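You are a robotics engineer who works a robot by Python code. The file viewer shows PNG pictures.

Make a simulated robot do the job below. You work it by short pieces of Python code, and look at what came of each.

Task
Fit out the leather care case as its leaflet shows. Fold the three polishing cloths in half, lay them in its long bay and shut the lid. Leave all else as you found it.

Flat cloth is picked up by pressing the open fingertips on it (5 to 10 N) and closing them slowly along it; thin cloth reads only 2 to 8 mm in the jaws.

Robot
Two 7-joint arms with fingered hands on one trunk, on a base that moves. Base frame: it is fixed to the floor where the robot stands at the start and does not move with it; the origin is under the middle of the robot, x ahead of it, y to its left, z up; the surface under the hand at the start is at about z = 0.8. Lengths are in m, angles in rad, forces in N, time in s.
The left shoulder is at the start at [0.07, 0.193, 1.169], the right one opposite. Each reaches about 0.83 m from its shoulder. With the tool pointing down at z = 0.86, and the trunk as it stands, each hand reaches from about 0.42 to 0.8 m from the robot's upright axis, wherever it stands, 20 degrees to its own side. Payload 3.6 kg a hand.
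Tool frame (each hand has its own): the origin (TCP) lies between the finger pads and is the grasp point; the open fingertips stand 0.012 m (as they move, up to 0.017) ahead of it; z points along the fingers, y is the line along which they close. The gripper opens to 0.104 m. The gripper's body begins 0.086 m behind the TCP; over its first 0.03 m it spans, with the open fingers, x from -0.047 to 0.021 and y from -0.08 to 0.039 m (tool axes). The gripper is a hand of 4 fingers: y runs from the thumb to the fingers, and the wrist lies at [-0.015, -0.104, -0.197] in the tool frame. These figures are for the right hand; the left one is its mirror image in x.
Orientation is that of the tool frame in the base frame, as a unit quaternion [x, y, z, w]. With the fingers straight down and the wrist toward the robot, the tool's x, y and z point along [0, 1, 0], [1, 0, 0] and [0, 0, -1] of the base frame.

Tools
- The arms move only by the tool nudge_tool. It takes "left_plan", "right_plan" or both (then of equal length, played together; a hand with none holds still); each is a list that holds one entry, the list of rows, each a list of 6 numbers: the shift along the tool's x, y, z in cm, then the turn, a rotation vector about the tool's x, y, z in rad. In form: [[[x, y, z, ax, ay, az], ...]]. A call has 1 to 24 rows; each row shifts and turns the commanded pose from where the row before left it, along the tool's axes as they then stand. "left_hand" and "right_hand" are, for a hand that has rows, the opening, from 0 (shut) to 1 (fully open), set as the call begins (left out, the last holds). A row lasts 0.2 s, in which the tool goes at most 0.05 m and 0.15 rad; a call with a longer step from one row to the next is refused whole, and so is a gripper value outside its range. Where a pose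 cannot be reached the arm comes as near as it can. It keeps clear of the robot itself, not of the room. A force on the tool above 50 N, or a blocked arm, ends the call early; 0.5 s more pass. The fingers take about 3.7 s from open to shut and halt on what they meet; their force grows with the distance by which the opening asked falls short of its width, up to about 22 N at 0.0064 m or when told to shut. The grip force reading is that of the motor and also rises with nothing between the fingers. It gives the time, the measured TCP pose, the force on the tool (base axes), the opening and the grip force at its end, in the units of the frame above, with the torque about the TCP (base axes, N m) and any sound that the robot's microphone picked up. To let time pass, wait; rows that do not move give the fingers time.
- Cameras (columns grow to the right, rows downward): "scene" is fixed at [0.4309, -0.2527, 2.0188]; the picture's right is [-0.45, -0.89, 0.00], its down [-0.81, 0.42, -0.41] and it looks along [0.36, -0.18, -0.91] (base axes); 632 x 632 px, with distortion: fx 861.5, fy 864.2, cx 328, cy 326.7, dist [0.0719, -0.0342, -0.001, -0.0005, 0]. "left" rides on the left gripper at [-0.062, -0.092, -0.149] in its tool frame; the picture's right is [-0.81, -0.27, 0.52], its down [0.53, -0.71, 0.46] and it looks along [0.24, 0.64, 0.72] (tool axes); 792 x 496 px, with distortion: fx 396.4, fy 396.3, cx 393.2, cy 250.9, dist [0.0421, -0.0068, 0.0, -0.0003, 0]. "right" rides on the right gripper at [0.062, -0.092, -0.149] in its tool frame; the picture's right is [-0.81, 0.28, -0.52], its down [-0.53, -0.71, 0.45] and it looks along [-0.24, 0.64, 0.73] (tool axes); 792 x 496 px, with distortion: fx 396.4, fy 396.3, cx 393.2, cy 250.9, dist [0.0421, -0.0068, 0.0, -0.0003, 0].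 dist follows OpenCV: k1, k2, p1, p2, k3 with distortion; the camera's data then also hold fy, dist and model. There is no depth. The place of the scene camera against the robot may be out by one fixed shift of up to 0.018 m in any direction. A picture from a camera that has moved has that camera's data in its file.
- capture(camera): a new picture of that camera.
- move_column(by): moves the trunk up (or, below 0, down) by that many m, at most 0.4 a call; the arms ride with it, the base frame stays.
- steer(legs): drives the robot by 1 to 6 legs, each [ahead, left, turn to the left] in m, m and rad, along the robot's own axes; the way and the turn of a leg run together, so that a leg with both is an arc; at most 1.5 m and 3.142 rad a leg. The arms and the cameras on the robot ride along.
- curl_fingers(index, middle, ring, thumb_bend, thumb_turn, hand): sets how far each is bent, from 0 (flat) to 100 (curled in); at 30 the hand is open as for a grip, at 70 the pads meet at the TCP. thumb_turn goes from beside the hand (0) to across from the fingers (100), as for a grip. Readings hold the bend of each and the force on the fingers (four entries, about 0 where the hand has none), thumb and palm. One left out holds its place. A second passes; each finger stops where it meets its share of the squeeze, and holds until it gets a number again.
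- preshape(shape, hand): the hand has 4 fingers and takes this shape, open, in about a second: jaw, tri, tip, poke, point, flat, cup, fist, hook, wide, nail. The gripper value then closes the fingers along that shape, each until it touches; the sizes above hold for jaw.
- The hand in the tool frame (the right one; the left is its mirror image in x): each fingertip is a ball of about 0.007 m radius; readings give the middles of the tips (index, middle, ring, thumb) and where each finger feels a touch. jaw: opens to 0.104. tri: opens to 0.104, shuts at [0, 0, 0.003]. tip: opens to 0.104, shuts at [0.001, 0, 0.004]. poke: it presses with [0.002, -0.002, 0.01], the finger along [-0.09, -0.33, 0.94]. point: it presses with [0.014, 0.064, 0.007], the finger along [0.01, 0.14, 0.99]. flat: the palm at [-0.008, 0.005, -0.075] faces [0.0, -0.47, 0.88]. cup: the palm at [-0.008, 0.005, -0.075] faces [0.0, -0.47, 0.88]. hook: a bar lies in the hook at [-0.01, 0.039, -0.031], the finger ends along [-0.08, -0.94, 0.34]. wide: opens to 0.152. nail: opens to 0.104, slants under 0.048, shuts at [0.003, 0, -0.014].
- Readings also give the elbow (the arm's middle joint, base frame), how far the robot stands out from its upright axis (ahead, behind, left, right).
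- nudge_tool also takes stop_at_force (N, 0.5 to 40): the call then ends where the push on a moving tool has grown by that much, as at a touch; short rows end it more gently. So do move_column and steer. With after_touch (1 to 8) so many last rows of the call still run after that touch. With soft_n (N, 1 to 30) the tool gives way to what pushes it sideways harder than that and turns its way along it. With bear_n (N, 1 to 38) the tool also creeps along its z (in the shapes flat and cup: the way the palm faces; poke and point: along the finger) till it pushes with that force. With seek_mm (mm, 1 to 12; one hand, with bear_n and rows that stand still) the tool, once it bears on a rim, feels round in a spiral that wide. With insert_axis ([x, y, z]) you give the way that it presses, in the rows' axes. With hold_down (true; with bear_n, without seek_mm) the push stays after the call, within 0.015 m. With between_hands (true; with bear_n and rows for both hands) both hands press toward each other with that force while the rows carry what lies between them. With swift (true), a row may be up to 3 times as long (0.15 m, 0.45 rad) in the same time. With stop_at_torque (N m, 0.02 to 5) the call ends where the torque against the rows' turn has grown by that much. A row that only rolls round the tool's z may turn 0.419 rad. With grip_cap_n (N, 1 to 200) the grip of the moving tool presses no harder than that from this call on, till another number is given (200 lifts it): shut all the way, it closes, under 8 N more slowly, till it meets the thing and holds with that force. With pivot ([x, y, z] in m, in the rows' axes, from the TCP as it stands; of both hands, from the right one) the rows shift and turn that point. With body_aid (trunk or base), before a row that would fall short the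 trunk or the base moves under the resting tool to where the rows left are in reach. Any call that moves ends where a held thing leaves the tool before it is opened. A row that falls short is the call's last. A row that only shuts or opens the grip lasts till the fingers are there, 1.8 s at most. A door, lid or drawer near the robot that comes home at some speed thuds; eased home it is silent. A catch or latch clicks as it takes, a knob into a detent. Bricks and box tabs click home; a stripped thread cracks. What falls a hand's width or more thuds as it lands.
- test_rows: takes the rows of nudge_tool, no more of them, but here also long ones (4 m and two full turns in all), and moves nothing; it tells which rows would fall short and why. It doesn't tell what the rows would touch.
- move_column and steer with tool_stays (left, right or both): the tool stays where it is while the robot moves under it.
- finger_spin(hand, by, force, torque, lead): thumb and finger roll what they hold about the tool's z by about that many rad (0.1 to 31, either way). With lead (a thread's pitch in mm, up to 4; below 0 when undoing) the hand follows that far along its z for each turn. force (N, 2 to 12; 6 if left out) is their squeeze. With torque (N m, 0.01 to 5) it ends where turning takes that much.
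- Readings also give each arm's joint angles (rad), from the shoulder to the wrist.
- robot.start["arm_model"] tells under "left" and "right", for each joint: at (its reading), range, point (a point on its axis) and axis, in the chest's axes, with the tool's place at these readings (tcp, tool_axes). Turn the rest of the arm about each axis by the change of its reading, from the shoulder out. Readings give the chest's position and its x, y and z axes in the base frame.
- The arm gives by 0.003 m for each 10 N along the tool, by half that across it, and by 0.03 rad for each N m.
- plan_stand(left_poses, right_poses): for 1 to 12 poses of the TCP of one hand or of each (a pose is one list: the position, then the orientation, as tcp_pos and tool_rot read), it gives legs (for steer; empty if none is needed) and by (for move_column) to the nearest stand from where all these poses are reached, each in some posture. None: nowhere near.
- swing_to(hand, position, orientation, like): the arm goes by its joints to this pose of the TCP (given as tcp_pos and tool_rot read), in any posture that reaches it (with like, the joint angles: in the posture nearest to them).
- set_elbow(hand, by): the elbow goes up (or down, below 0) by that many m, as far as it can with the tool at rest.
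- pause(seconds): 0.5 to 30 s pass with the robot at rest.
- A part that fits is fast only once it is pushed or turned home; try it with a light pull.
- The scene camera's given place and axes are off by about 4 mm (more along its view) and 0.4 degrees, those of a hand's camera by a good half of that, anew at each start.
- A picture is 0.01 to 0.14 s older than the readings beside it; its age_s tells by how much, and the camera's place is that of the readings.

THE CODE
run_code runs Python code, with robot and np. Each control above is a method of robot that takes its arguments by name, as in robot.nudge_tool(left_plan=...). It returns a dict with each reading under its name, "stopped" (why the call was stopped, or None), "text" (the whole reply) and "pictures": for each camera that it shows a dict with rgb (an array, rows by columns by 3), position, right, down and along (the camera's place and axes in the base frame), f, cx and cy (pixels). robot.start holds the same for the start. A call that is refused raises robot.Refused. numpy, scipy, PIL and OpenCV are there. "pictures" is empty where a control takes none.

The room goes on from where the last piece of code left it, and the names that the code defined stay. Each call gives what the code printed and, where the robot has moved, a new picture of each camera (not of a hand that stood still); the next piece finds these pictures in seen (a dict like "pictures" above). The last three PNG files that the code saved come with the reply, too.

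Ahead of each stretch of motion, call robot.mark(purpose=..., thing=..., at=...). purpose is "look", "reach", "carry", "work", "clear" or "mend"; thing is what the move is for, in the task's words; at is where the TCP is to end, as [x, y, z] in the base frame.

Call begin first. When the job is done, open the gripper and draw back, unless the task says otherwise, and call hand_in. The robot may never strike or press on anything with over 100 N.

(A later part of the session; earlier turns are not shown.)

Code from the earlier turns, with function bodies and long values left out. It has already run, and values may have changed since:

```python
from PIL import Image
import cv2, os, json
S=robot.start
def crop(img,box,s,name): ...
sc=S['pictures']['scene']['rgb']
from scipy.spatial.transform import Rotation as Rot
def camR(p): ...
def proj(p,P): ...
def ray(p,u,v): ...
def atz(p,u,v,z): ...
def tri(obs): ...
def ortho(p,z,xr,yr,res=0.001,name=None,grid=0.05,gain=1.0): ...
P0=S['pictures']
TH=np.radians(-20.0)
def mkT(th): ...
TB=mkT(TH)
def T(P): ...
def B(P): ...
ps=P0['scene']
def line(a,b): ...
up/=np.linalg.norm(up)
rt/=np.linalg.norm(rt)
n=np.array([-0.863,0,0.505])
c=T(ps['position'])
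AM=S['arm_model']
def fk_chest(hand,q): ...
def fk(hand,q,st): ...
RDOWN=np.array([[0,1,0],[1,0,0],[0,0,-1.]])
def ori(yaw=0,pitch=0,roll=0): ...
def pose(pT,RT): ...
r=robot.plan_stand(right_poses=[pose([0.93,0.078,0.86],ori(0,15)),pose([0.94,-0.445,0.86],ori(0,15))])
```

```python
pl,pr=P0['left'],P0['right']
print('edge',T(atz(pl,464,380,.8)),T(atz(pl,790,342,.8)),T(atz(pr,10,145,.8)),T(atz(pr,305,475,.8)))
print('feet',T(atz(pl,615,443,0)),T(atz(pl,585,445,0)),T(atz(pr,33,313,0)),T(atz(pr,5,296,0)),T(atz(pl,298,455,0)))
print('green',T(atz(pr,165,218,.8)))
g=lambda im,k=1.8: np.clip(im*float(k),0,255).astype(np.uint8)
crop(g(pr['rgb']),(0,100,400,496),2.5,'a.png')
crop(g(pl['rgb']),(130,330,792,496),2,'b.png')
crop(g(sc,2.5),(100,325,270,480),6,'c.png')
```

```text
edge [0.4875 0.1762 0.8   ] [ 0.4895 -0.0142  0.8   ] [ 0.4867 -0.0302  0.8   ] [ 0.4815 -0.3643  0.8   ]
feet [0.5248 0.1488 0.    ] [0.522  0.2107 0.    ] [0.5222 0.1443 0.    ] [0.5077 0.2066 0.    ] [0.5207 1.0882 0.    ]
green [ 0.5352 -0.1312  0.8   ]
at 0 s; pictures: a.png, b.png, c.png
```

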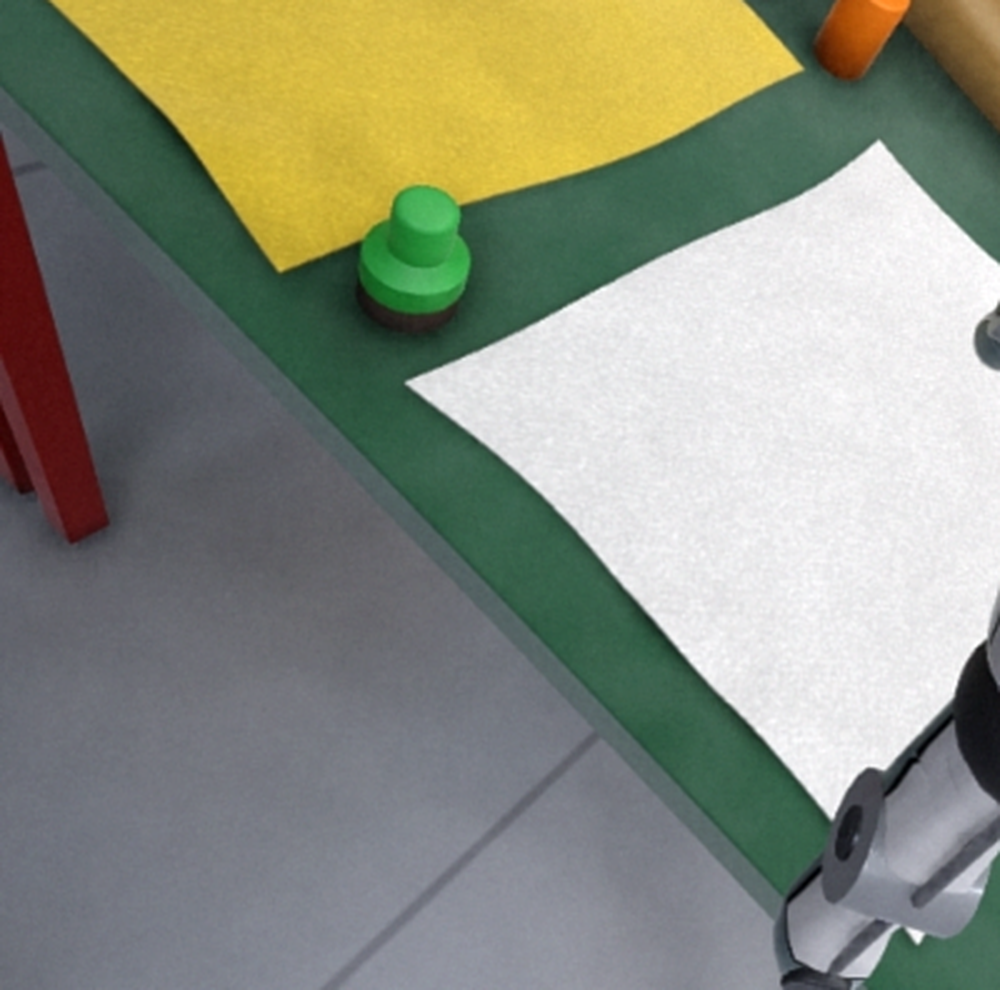

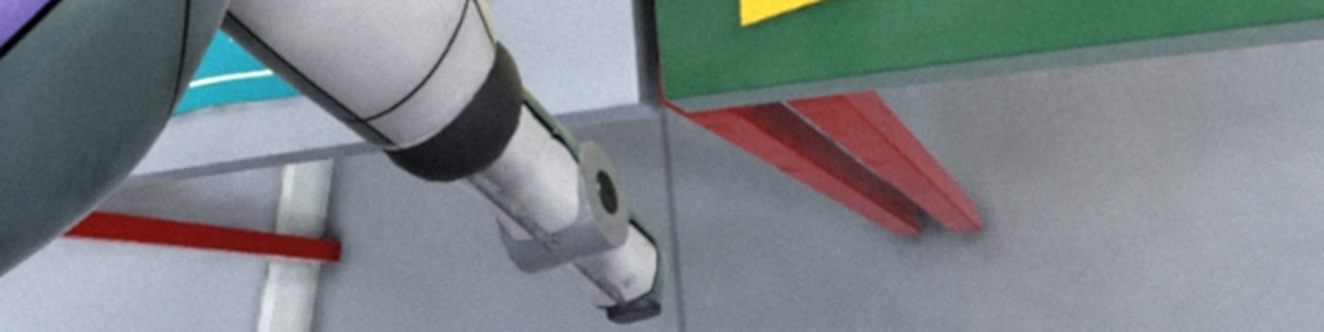

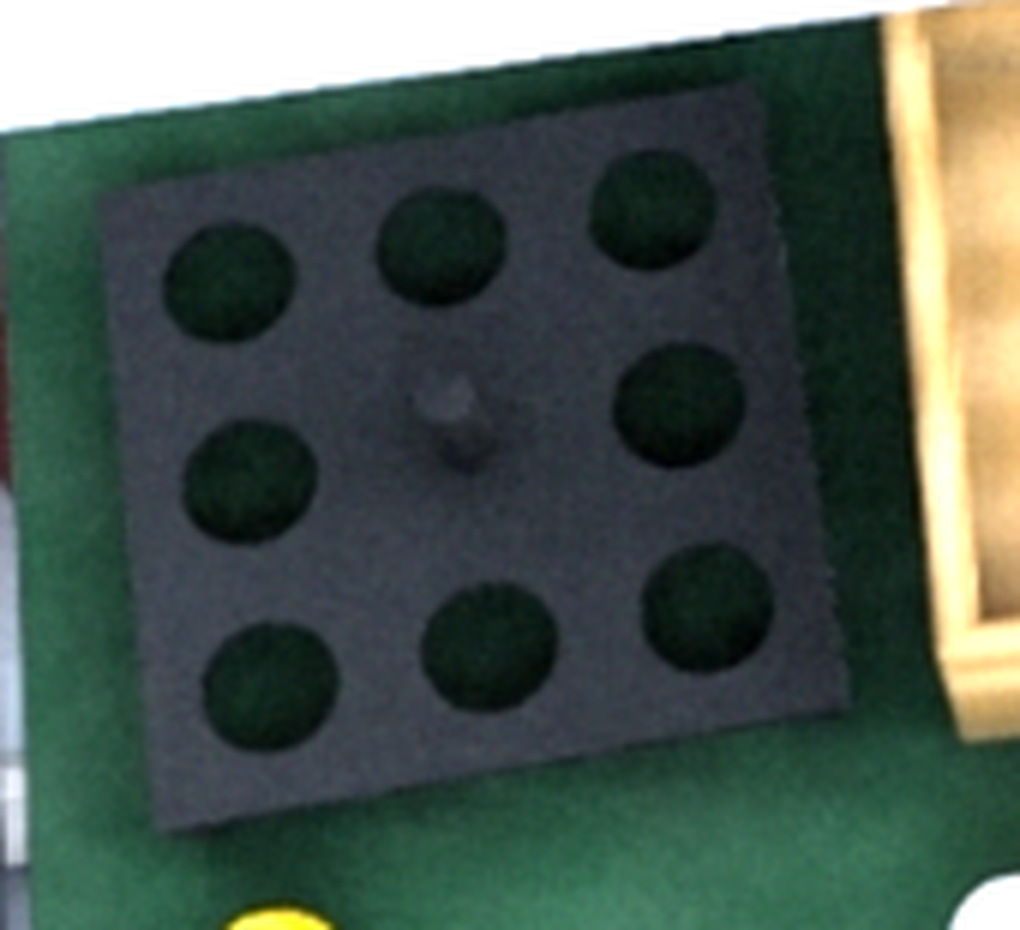

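```python
from scipy.spatial.transform import Slerp
ST=dict(S)
def upd(r,quiet=False,hands=('left','right')):
    for k,v in r.items():
        if k not in('pictures','text'): ST[k]=v
    if not quiet:
        print('t',r.get('t'),'stopped:',r.get('stopped'))
        for h in hands:
            if h+'_tcp_pos' in r:
                p,R=cur(h); print(h,'T',p,'ypr',ypr(R),'F',T(r[h+'_force']).round(1),'gap',r[h+'_finger_gap'],'grip',r[h+'_finger_force'])
        extra=[l for l in r['text'].split('\n') if not any(l.startswith(x) for x in('left_','right_','t:','trunk travel','robot x','stands out','chest '))]
        if extra: print(extra)
    return r
def cur(h): return T(ST[h+'_tcp_pos']), TB.T@Rot.from_quat(ST[h+'_tool_rot']).as_matrix()
def ypr(R):
    e=Rot.from_matrix(R@RDOWN.T).as_euler('ZYX',degrees=True); return np.array([e[0],-e[1],e[2]]).round(1)
def base():
    x,y,h=ST['robot x, y, heading']; p=T([x,y,0]); return p[0],p[1],h-TH
def leg(u,v,hd=0.0):
    u0,v0,h0=base(); d=mkT(h0).T@np.array([u-u0,v-v0,0]); a=np.radians(hd)-h0
    if abs(a)>1e-4:
        M=np.array([[np.sin(a),-(1-np.cos(a))],[1-np.cos(a),np.sin(a)]])/a; d=np.linalg.solve(M,d[:2])
    return [float(d[0]),float(d[1]),float(a)]
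def dense(p0,R0,wps,rad=0.04):
    "polyline through wps [(p,R)] with rounded corners -> dense samples"
    P=[np.array(p0,float)]+[np.array(w[0],float) for w in wps]; Rs=[R0]
    for w in wps: Rs.append(Rs[-1] if len(w)<2 or w[1] is None else w[1])
    L=[max(np.linalg.norm(P[i+1]-P[i]),Rot.from_matrix(Rs[i].T@Rs[i+1]).magnitude()/3,1e-6) for i in range(len(wps))]
    s=np.r_[0,np.cumsum(L)]; ss=np.linspace(0,s[-1],600); P=np.array(P)
    lin=lambda x: np.array([np.interp(x,s,P[:,k]) for k in range(3)]).T
    pts=lin(ss)
    for i in range(1,len(P)-1):
        w=wps[i-1]; r=min(w[2] if len(w)>2 else rad,L[i-1]/2,L[i]/2)
        if r<=0: continue
        m=(ss>s[i]-r)&(ss<s[i]+r); t=((ss[m]-s[i]+r)/(2*r))[:,None]
        pts[m]=(1-t)**2*lin(s[i]-r)+2*t*(1-t)*P[i]+t**2*lin(s[i]+r)
    return pts,Slerp(s,Rot.from_matrix(np.array(Rs)))(np.clip(ss,0,s[-1]))
def poses_for(h,wps,step=0.04,n=None,rad=0.04,start=None):
    p0,R0=start or cur(h); pts,rs=dense(p0,R0,wps,rad)
    d=np.maximum(np.linalg.norm(np.diff(pts,axis=0),axis=1),(rs[:-1].inv()*rs[1:]).magnitude()/3)+1e-12
    c=np.r_[0,np.cumsum(d)]
    def prof(n):
        w=np.array([min(1,(i+1)/2.5,(n-i)/3) for i in range(n)]); return w/w.sum()
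    if n is None:
        n=1
        while prof(n).max()*c[-1]>step: n+=1
    tt=np.cumsum(prof(n))*c[-1]; idx=np.interp(tt,c,np.arange(len(c)))
    sl=Slerp(np.arange(len(c)),rs)
    return [(p0,R0)]+[(np.array([np.interp(i,np.arange(len(c)),pts[:,k]) for k in range(3)]),sl(min(i,len(c)-1)).as_matrix()) for i in idx]
def torows(ps_):
    return [[float(x) for x in np.r_[100*(a[1].T@(b[0]-a[0])),Rot.from_matrix(a[1].T@b[1]).as_rotvec()]] for a,b in zip(ps_[:-1],ps_[1:])]
def plans(left=None,right=None,step=0.04,rad=0.04,n=None,still=0):
    w={h:x for h,x in(('left',left),('right',right)) if x}
    if n is None: n=max(len(poses_for(h,x,step,rad=rad))-1 for h,x in w.items())
    return {h+'_plan':[torows(poses_for(h,x,n=n,rad=rad))+[[0.0]*6]*still] for h,x in w.items()}
def test(**k):
    pl_=plans(**k); r=robot.test_rows(**pl_); print(len(list(pl_.values())[0][0]),'rows:',r['text'].split('\n')[0] if 'every row' in r['text'] else r['text']); return 'every row' in r['text']
def go(left=None,right=None,step=0.04,rad=0.04,n=None,still=0,quiet=False,**kw):
    pl_=plans(left,right,step,rad,n,still); r=robot.nudge_tool(**pl_,**kw)
    return upd(r,quiet,[h for h,x in(('left',left),('right',right)) if x])
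def mark(purpose,thing,at): robot.mark(purpose=purpose,thing=thing,at=[float(x) for x in B(at)])
L=leg(0.21,-0.15); print(L)
mark('reach','rack',[0.707,-0.174,0.95])
r=upd(robot.steer(legs=[L])); print(base(),r['stands out'])
```

```text
[0.17991916016261622, -0.18494863194077224, -0.3480658503988659]
t 2.6 stopped: None
left T [ 0.7078 -0.1735  0.9499] ypr [ 0.2 -0.   0. ] F [-0.1  0.1  0.1] gap 0.1037 grip 0.2
right T [ 0.5736 -0.6063  0.987 ] ypr [ 0.   0.1 -0.1] F [ 0.  -0.3  0.4] gap 0.1037 grip 0.0
(np.float64(0.20975521370529907), np.float64(-0.15117655348447498), np.float64(6.58503988659187e-05)) [0.57, 0.26, 0.34, 0.55]
at 3 s; pictures: scene, right, left
```

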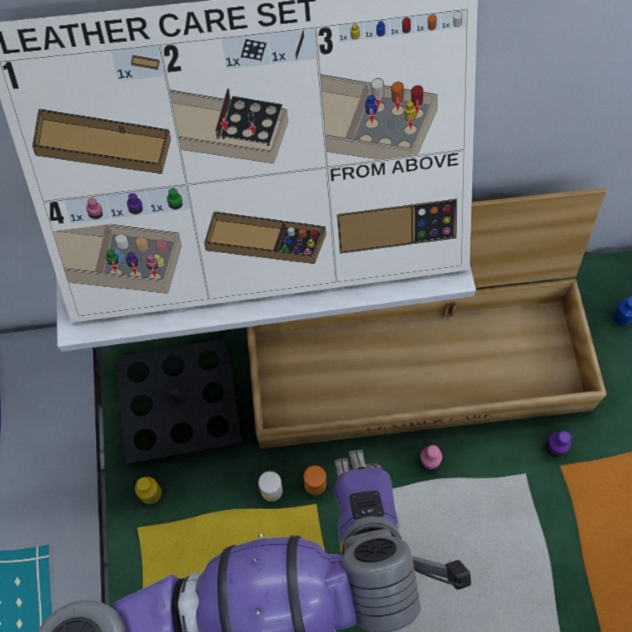

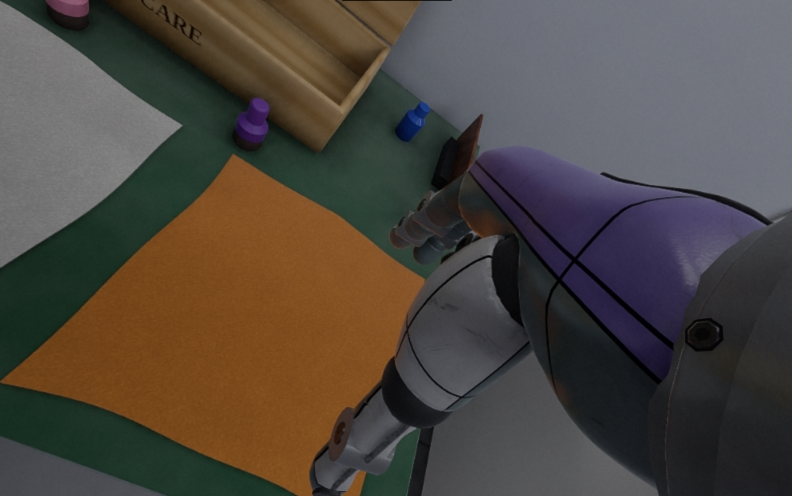

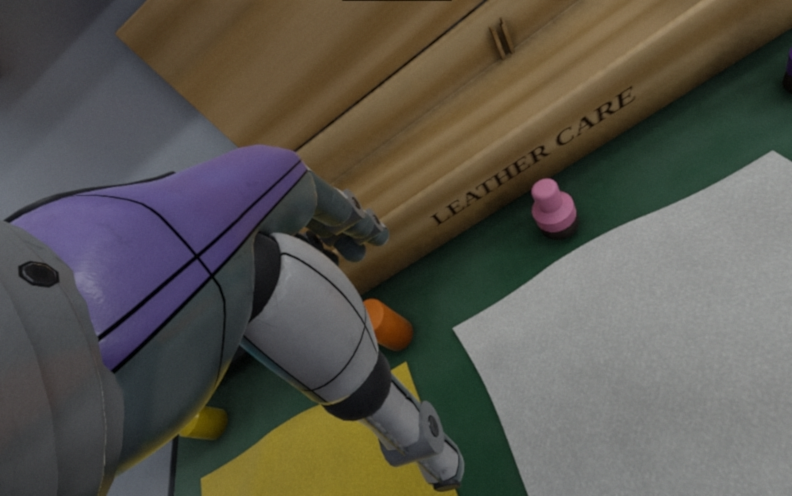

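```python
P1=dict(seen)
def atzT(p,u,v,z): return T(atz(p,u,v,z))
def triT(obs):
    X,e=tri(obs); return T(X),np.round(e,4)
def projT(p,P): return proj(p,B(np.atleast_2d(P)))
def orthoT(p,z,ur,vr,res=0.001,name=None,grid=0.05,gain=1.0):
    q=dict(p)
    for k in('position','right','down','along'): q[k]=T(p[k])
    return ortho(q,z,ur,vr,res,name,grid,gain)
def zoom(p,box,s,name,gain=1.0,pts=None,tick=10):
    im=Image.fromarray(g(p['rgb'],gain)).crop(box); im=np.array(im.resize((int(im.width*s),int(im.height*s)),Image.BICUBIC))
    for x in range(-(-box[0]//tick)*tick,box[2],tick):
        c=int((x+.5-box[0])*s); cv2.line(im,(c,0),(c,6),(255,255,0),1)
        if x%(2*tick)==0: cv2.putText(im,str(x),(c-12,18),0,0.4,(255,255,0),1)
    for y in range(-(-box[1]//tick)*tick,box[3],tick):
        c=int((y+.5-box[1])*s); cv2.line(im,(0,c),(6,c),(255,255,0),1)
        if y%(2*tick)==0: cv2.putText(im,str(y),(8,c+4),0,0.4,(255,255,0),1)
    if pts is not None:
        for u,v in projT(p,pts):
            if abs(u)<5000: cv2.circle(im,(int(round((u+.5-box[0])*s)),int(round((v+.5-box[1])*s))),1,(0,255,255),-1)
    Image.fromarray(im).save(name)
zoom(P1['right'],(300,20,520,220),5,'a.png',2)
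orthoT(P1['right'],0.8,(0.4,1.2),(-1.0,-0.2),name='b.png',gain=1.8)
zoom(P1['left'],(400,0,700,250),4,'c.png',1.8)
print(triT([(P1['left'],118,36),(P0['right'],415,0)]))
print(ST['chest position'],ST['chest axes'])
```

```text
(array([ 0.4568, -0.2765,  1.1138]), array([0.0242, 0.0242]))
[0.1955, -0.2317, 1.1789] [[0.8304, -0.2988, -0.4703], [0.3388, 0.9409, 0.0003], [0.4424, -0.1596, 0.8825]]
at 3 s; pictures: a.png, b.png, c.png
```

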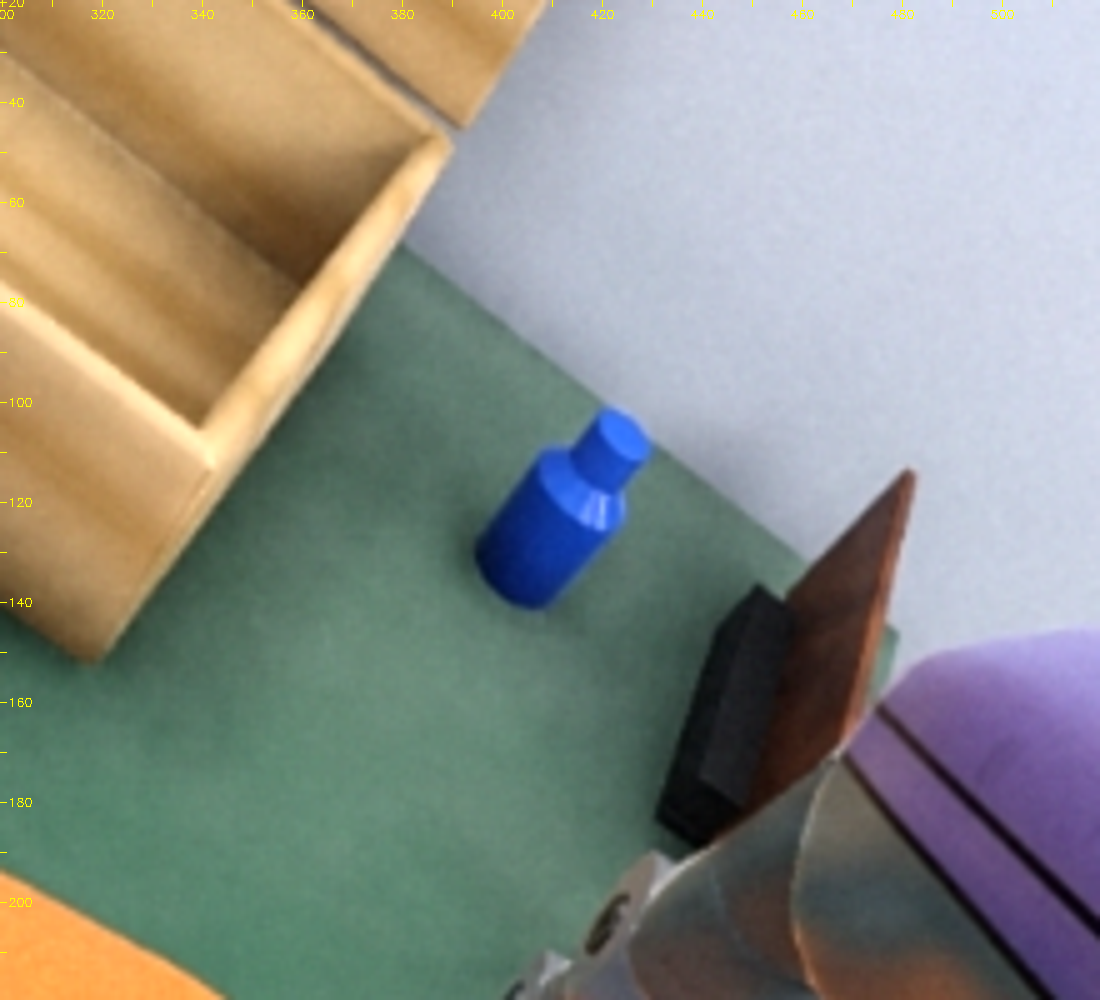

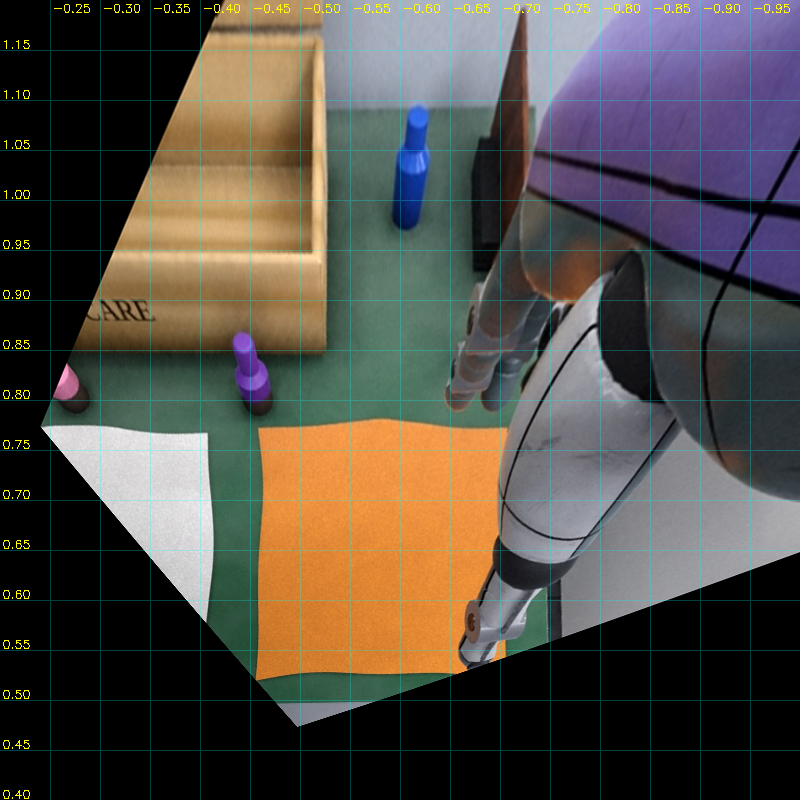

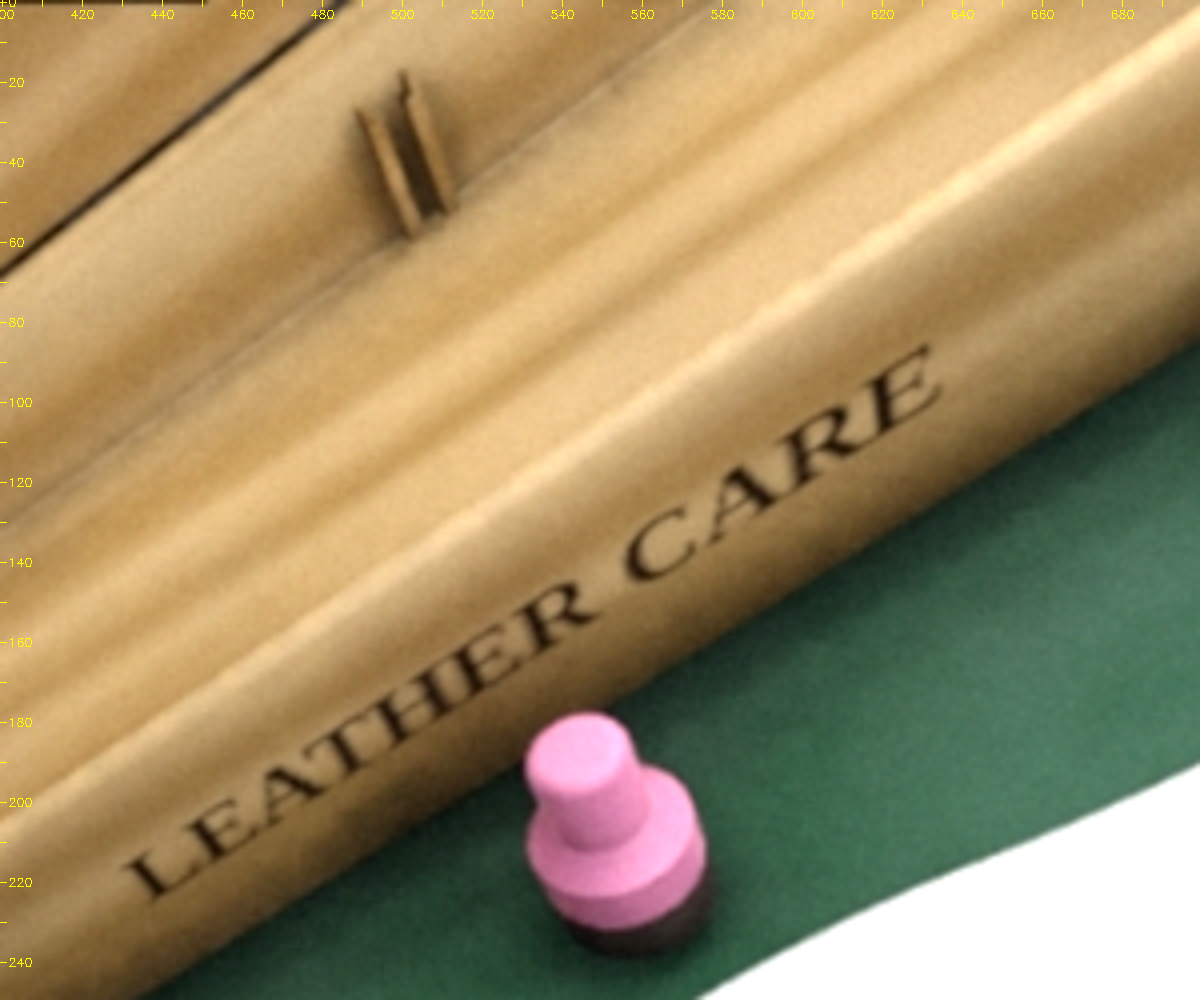

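```python
w=[([0.79,0.06,0.965],ori(0,30))]
if test(left=w):
    test(left=w+[([0.93,0.078,0.90],ori(0,20)),([0.93,0.078,0.84],ori(0,20))])
    mark('reach','rack',w[-1][0]); r=go(left=w); print(ST['left_joint angles'],T(ST['left_elbow']))
```

```text
8 rows: every row is in reach
14 rows: every row is in reach
t 4.6 stopped: None
left T [0.7897 0.0599 0.9652] ypr [-0.2 30.  -0.2] F [0.5 1.  0.9] gap 0.1037 grip 0.0
["left joints allow a turn about the tool's z of: [0.873, -1.745]"]
[1.695, 1.114, -1.452, 2.162, 0.168, -1.052, 1.435] [0.4332 0.3098 1.115 ]
at 5 s; pictures: scene, left
```

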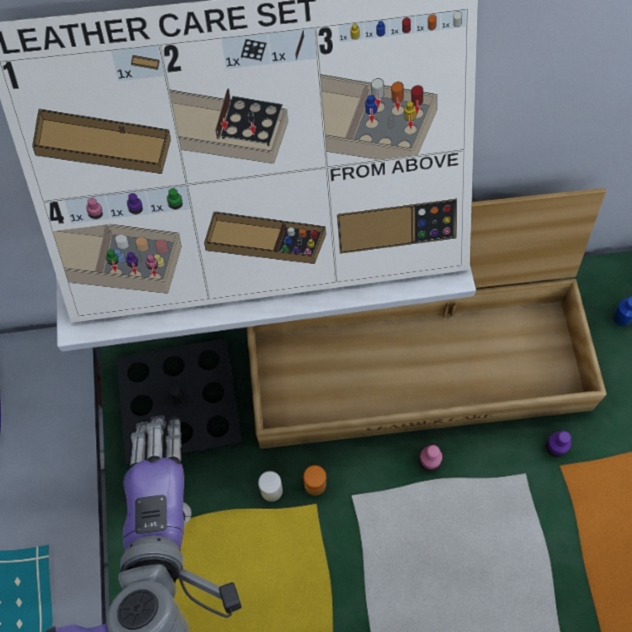

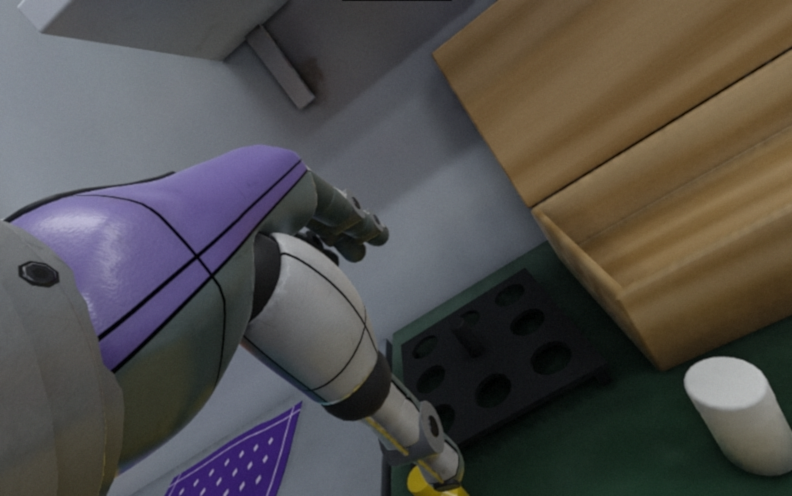

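```python
P2=dict(seen)
zoom(P2['left'],(0,0,340,130),3.5,'a.png',1.8)
zoom(P2['left'],(380,250,630,470),5,'b.png',4)
zoom(P2['scene'],(40,290,120,370),8,'c.png',1.0)
```

```text
at 5 s; pictures: a.png, b.png, c.png
```

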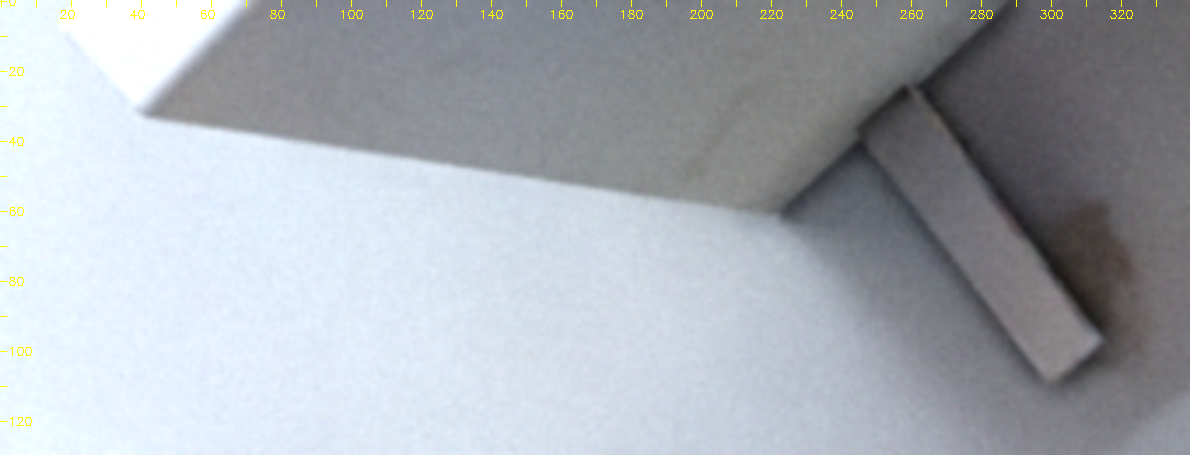

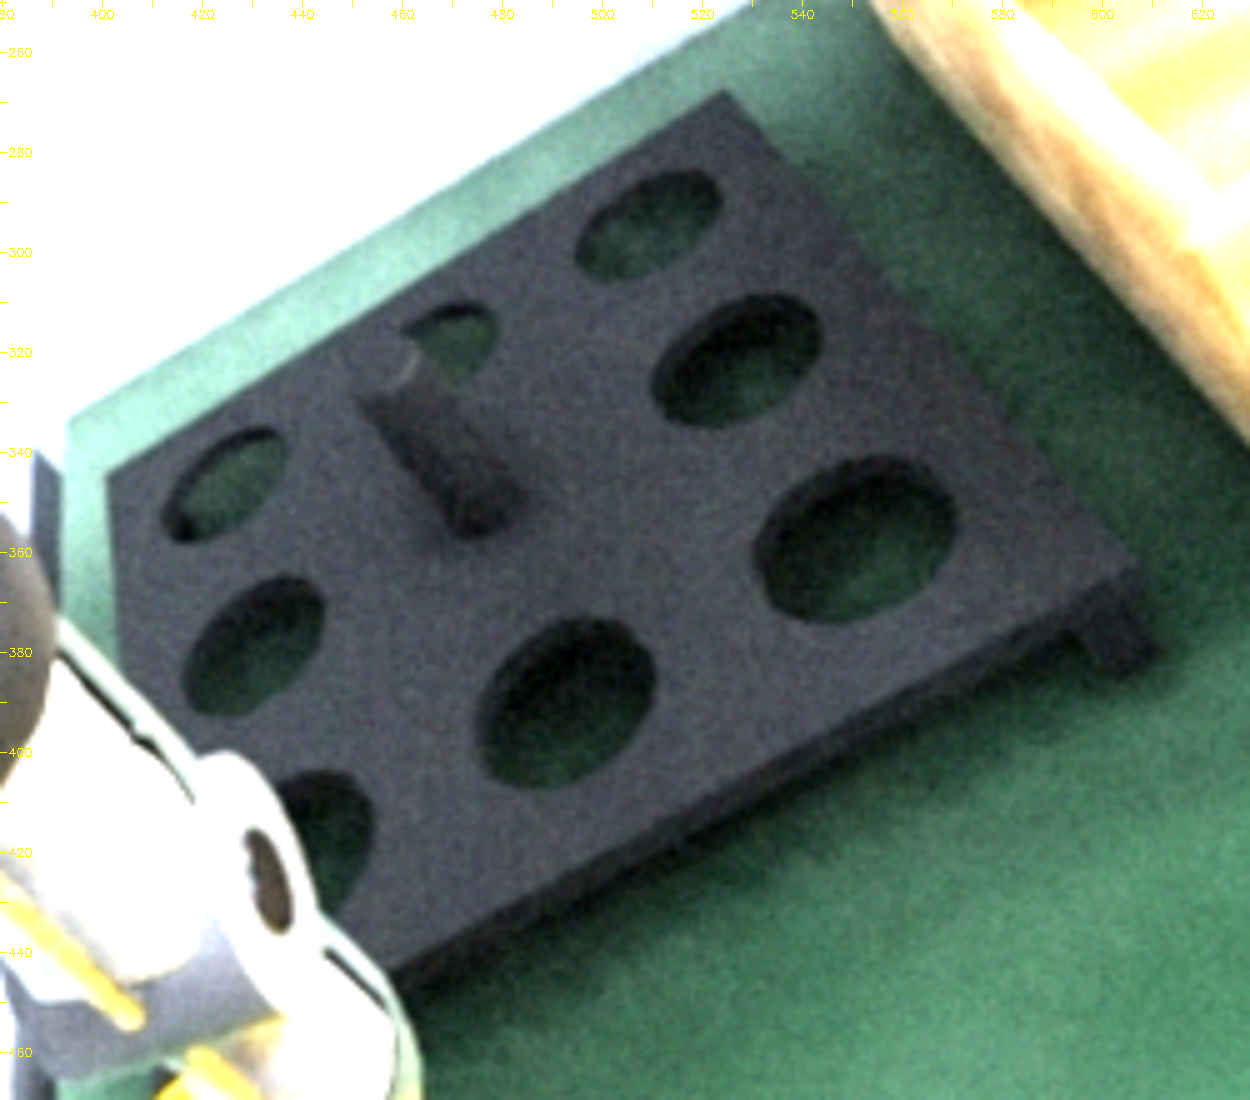

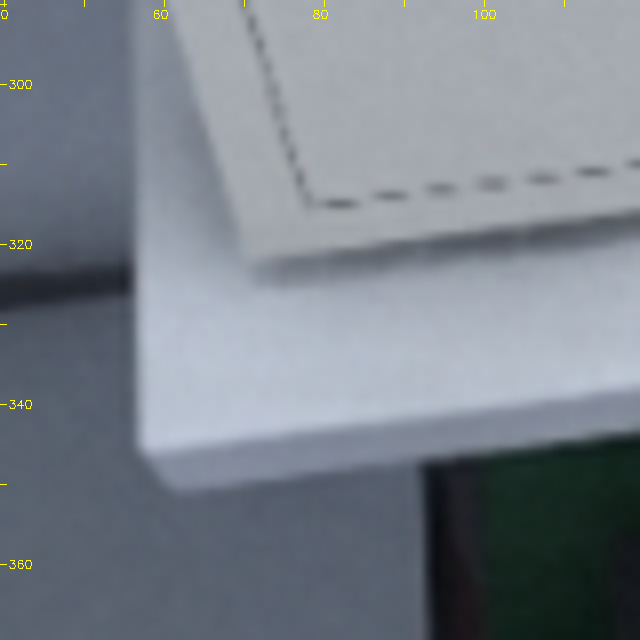

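```python
# average several scene pictures for less grain
def avgcap(cam,n=6):
    ims=[];p=None
    for i in range(n):
        p=robot.capture(camera=cam)['pictures'][cam]; ims.append(p['rgb'].astype(float))
    p=dict(p); p['rgb']=np.mean(ims,0); return p
SA=avgcap('scene',8); LA=avgcap('left',6)
pl=P2['left']
print('shelf under corner',triT([(pl,40,32),(ps,61,351)]))
def c6(x,y): return (100+x/6-.5,325+y/6-.5)
hs={'BL':((424.5,346.5),c6(230,283)),'BR':((509,294.5),c6(653,209)),'ML':((430.5,379),c6(251,482)),'MR':((526.7,321.5),c6(680,404)),'FM':((492.5,390),c6(490,647)),'FR':((550.7,357.5),c6(708,607)),
 'cBL':((400.5,344),c6(98,190)),'cBR':((524.5,267),c6(757,80)),'cFR':((606,362),c6(852,705)),'knob':((456,322),c6(443,399))}
for k,(a,b) in hs.items(): print(k,triT([(pl,*a),(ps,*b)]))
zoom(SA,(235,300,355,460),6,'a.png',1.3)
zoom(SA,(420,170,632,430),4,'b.png',1.3)
zoom(LA,(490,170,792,496),3,'c.png',1.6)
```

```text
shelf under corner (array([0.8715, 0.1425, 1.1754]), array([0.0037, 0.0037]))
BL (array([0.9805, 0.1293, 0.8255]), array([0.003, 0.003]))
BR (array([0.9858, 0.026 , 0.8265]), array([0.0019, 0.0019]))
ML (array([0.9285, 0.126 , 0.8257]), array([0.003, 0.003]))
MR (array([0.9338, 0.0229, 0.8272]), array([0.0018, 0.0018]))
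FM (array([0.8787, 0.0711, 0.8278]), array([0.0026, 0.0026]))
FR (array([0.8814, 0.0198, 0.8282]), array([0.0017, 0.0017]))
cBL (array([1.0096, 0.1606, 0.8251]), array([0.0032, 0.0032]))
cBR (array([ 1.0173, -0.0017,  0.8263]), array([0.0015, 0.0015]))
cFR (array([ 0.8522, -0.0113,  0.831 ]), array([0.0004, 0.0004]))
knob (array([0.9286, 0.0735, 0.8648]), array([0.0029, 0.0029]))
at 5 s; pictures: a.png, b.png, c.png
```

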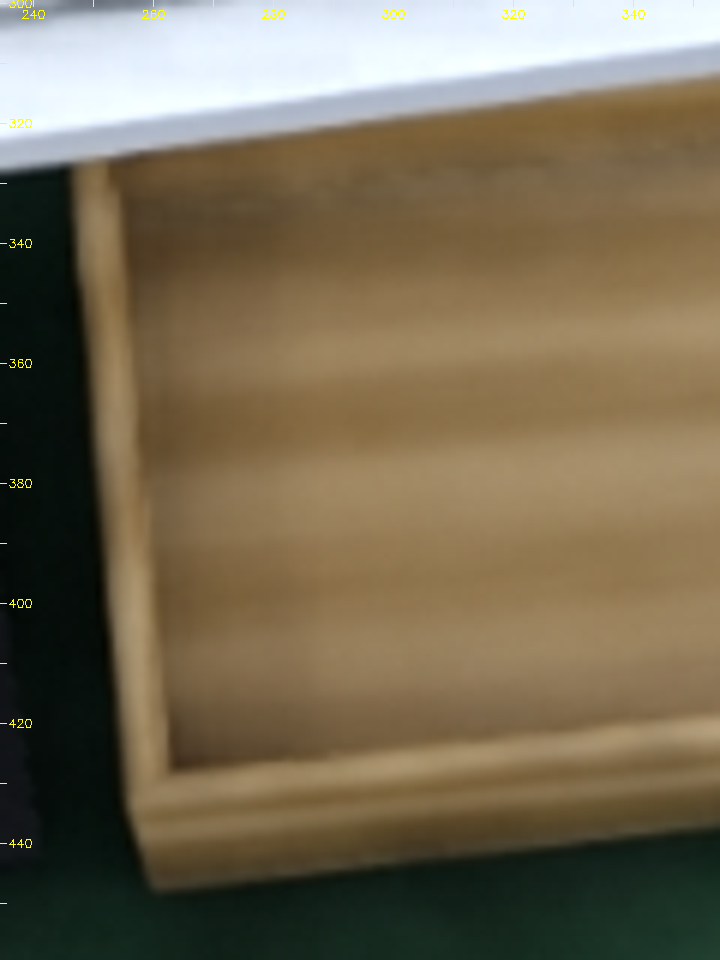

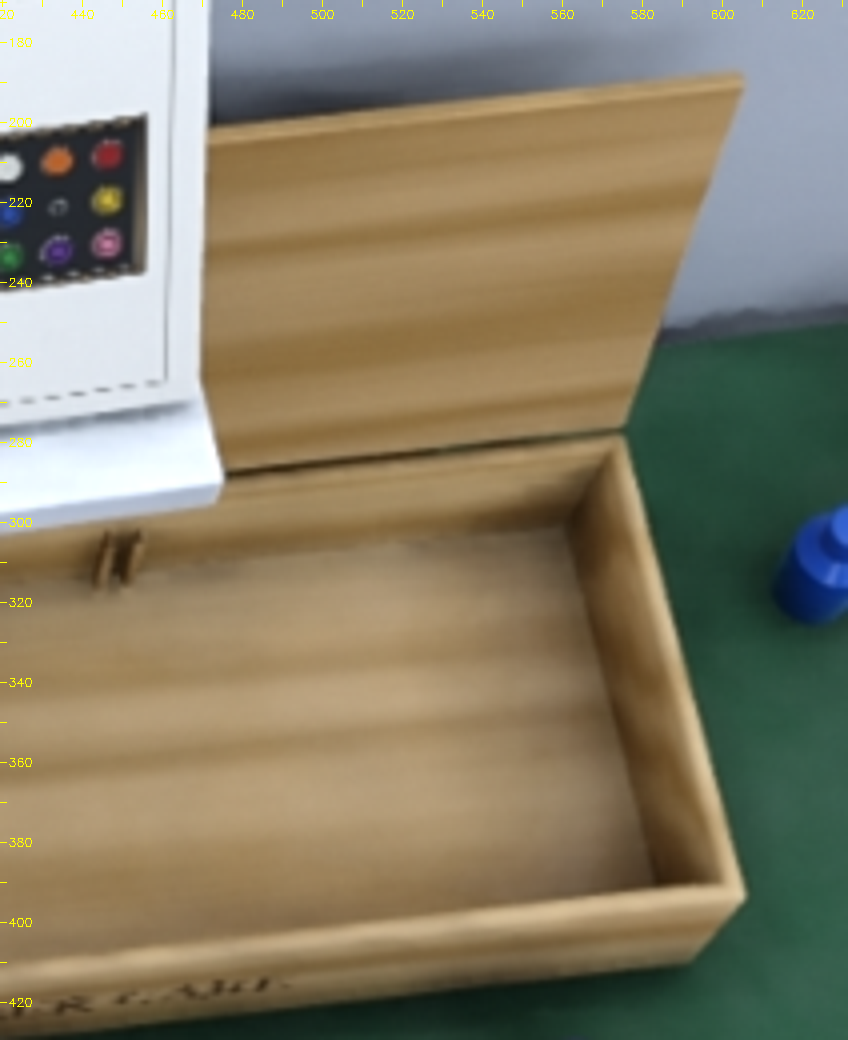

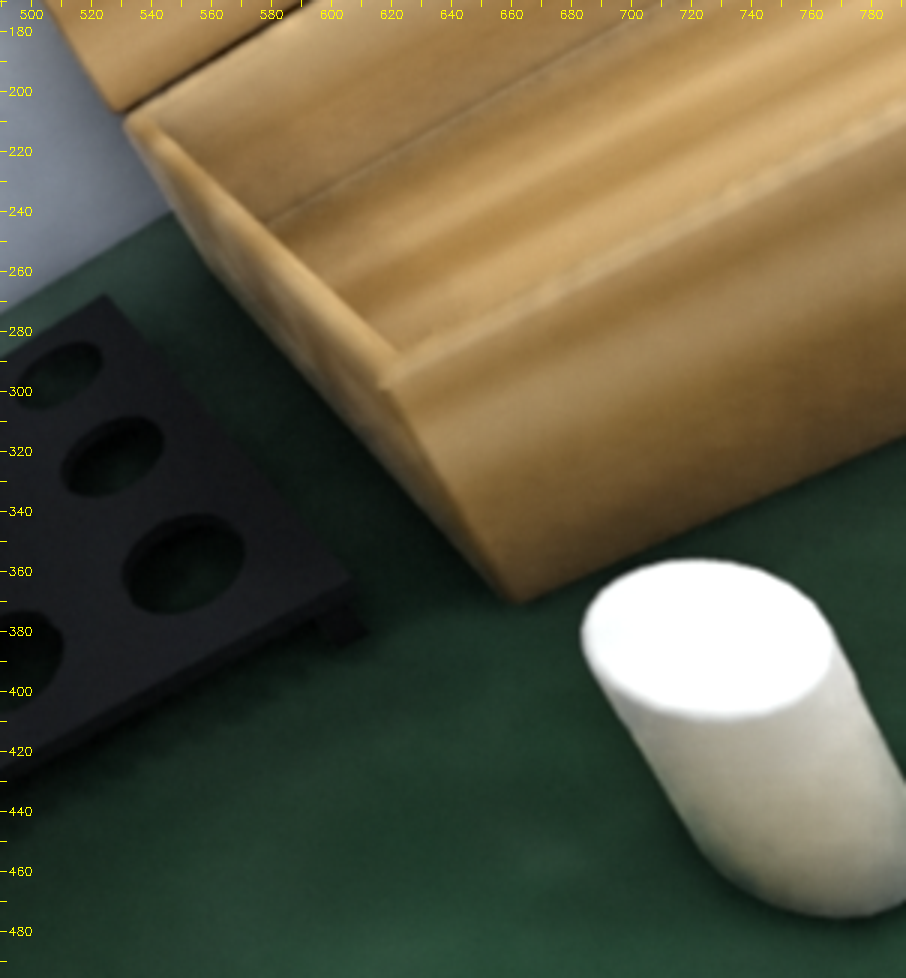

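```python
VIEWS={'S':('scene',SA,0),'L0':('left',P0['left'],0),'R0':('right',P0['right'],0),'L1':('left',P1['left'],1),'R1':('right',P1['right'],1),'L2':('left',LA,1)}
OBS=[]  # (point, view, u, v)
def sub(view,u,v,w=4):
    im=VIEWS[view][1]['rgb'].astype(np.float32); x,y=int(round(u)),int(round(v))
    pa=im[max(0,y-w):y+w+1,max(0,x-w):x+w+1].reshape(-1,3); e=np.linalg.svd(pa-pa.mean(0),full_matrices=False)[2][0]
    gr=(im@e).astype(np.float32); c=np.array([[[u,v]]],np.float32)
    cv2.cornerSubPix(gr,c,(w,w),(1,1),(3,40,0.01)); return tuple(map(float,c[0,0]))
def sheet(obs,name,w=12,s=7,gain=1.6):
    tiles=[]
    for n_,vw,u,v in obs:
        im=VIEWS[vw][1]['rgb'].astype(np.float32)
        M=np.array([[s,0,-s*(u-w)],[0,s,-s*(v-w)]],np.float32)
        t=cv2.warpAffine(im,M,(2*w*s,2*w*s),flags=cv2.INTER_CUBIC); t=np.clip(t*min(4,230/max(np.percentile(t,99),1)),0,255).astype(np.uint8)
        cv2.drawMarker(t,(w*s,w*s),(255,0,0),cv2.MARKER_CROSS,9,1); cv2.putText(t,f'{n_} {vw}',(2,11),0,0.4,(0,255,255),1); tiles.append(t)
    while len(tiles)%7: tiles.append(np.zeros_like(tiles[0]))
    Image.fromarray(np.vstack([np.hstack(tiles[i:i+7]) for i in range(0,len(tiles),7)])).save(name)
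for n_,l in {'yFL':[('S',138,527),('L0',476,118)],'yFR':[('S',317,504),('R0',321,127),('L1',407,363)],'wFL':[('S',352,495),('R0',352,156),('L1',453,328)],
 'wFR':[('S',526,473),('L1',773,151),('R1',181,125)],'oFL':[('S',560,466),('R1',233,154)],
 'lidTL':[('L1',117,36),('L2',433,54)],'lidTR':[('S',605,189),('R0',759,172)],'cFLb':[('S',260,447.5),('L2',663,371)],'cFRb':[('S',592,409.5),('R1',319,152)],
 'cFRt':[('S',605.5,393.5)],'cBRt':[('R1',390,49)],'lidBR':[('R1',392,45)],'rBL':[('S',116,356),('L2',400.5,344)],'rBR':[('S',225.7,338),('L2',524.5,267)]}.items():
    for vw,u,v in l: OBS.append((n_,vw)+sub(vw,u,v))
OBS+=[('cFRt','R1',342.5,112.5),('cBRt','S',575.5,278.8),('lidBR','S',575.5,276.3),('cFLt','S',256,434),('cFLt','L2',617,298),('cFLt','R0',351,31),('shelf','L2',40,32),('shelf','S',61,351)]
for k in('BL','BR','ML','MR','FM','FR','knob'): OBS+=[('h'+k,'L2',*hs[k][0]),('h'+k,'S',*hs[k][1])]
OBS+=[('whT','S',270,482.5),('whT','R0',317,55),('whT','L2',725,382.5),('piT','S',432.5,453),('piT','L1',544.5,187.5),('puT','S',564.5,437.5),('puT','R1',260,104),('orT','S',315,476),('orT','R0',352,94),('yeT','S',146,485),('yeT','L0',472,42)]
sheet(OBS[:35],'a.png'); sheet(OBS[35:],'b.png',w=14,s=6)
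```

```text
at 5 s; pictures: a.png, b.png
```

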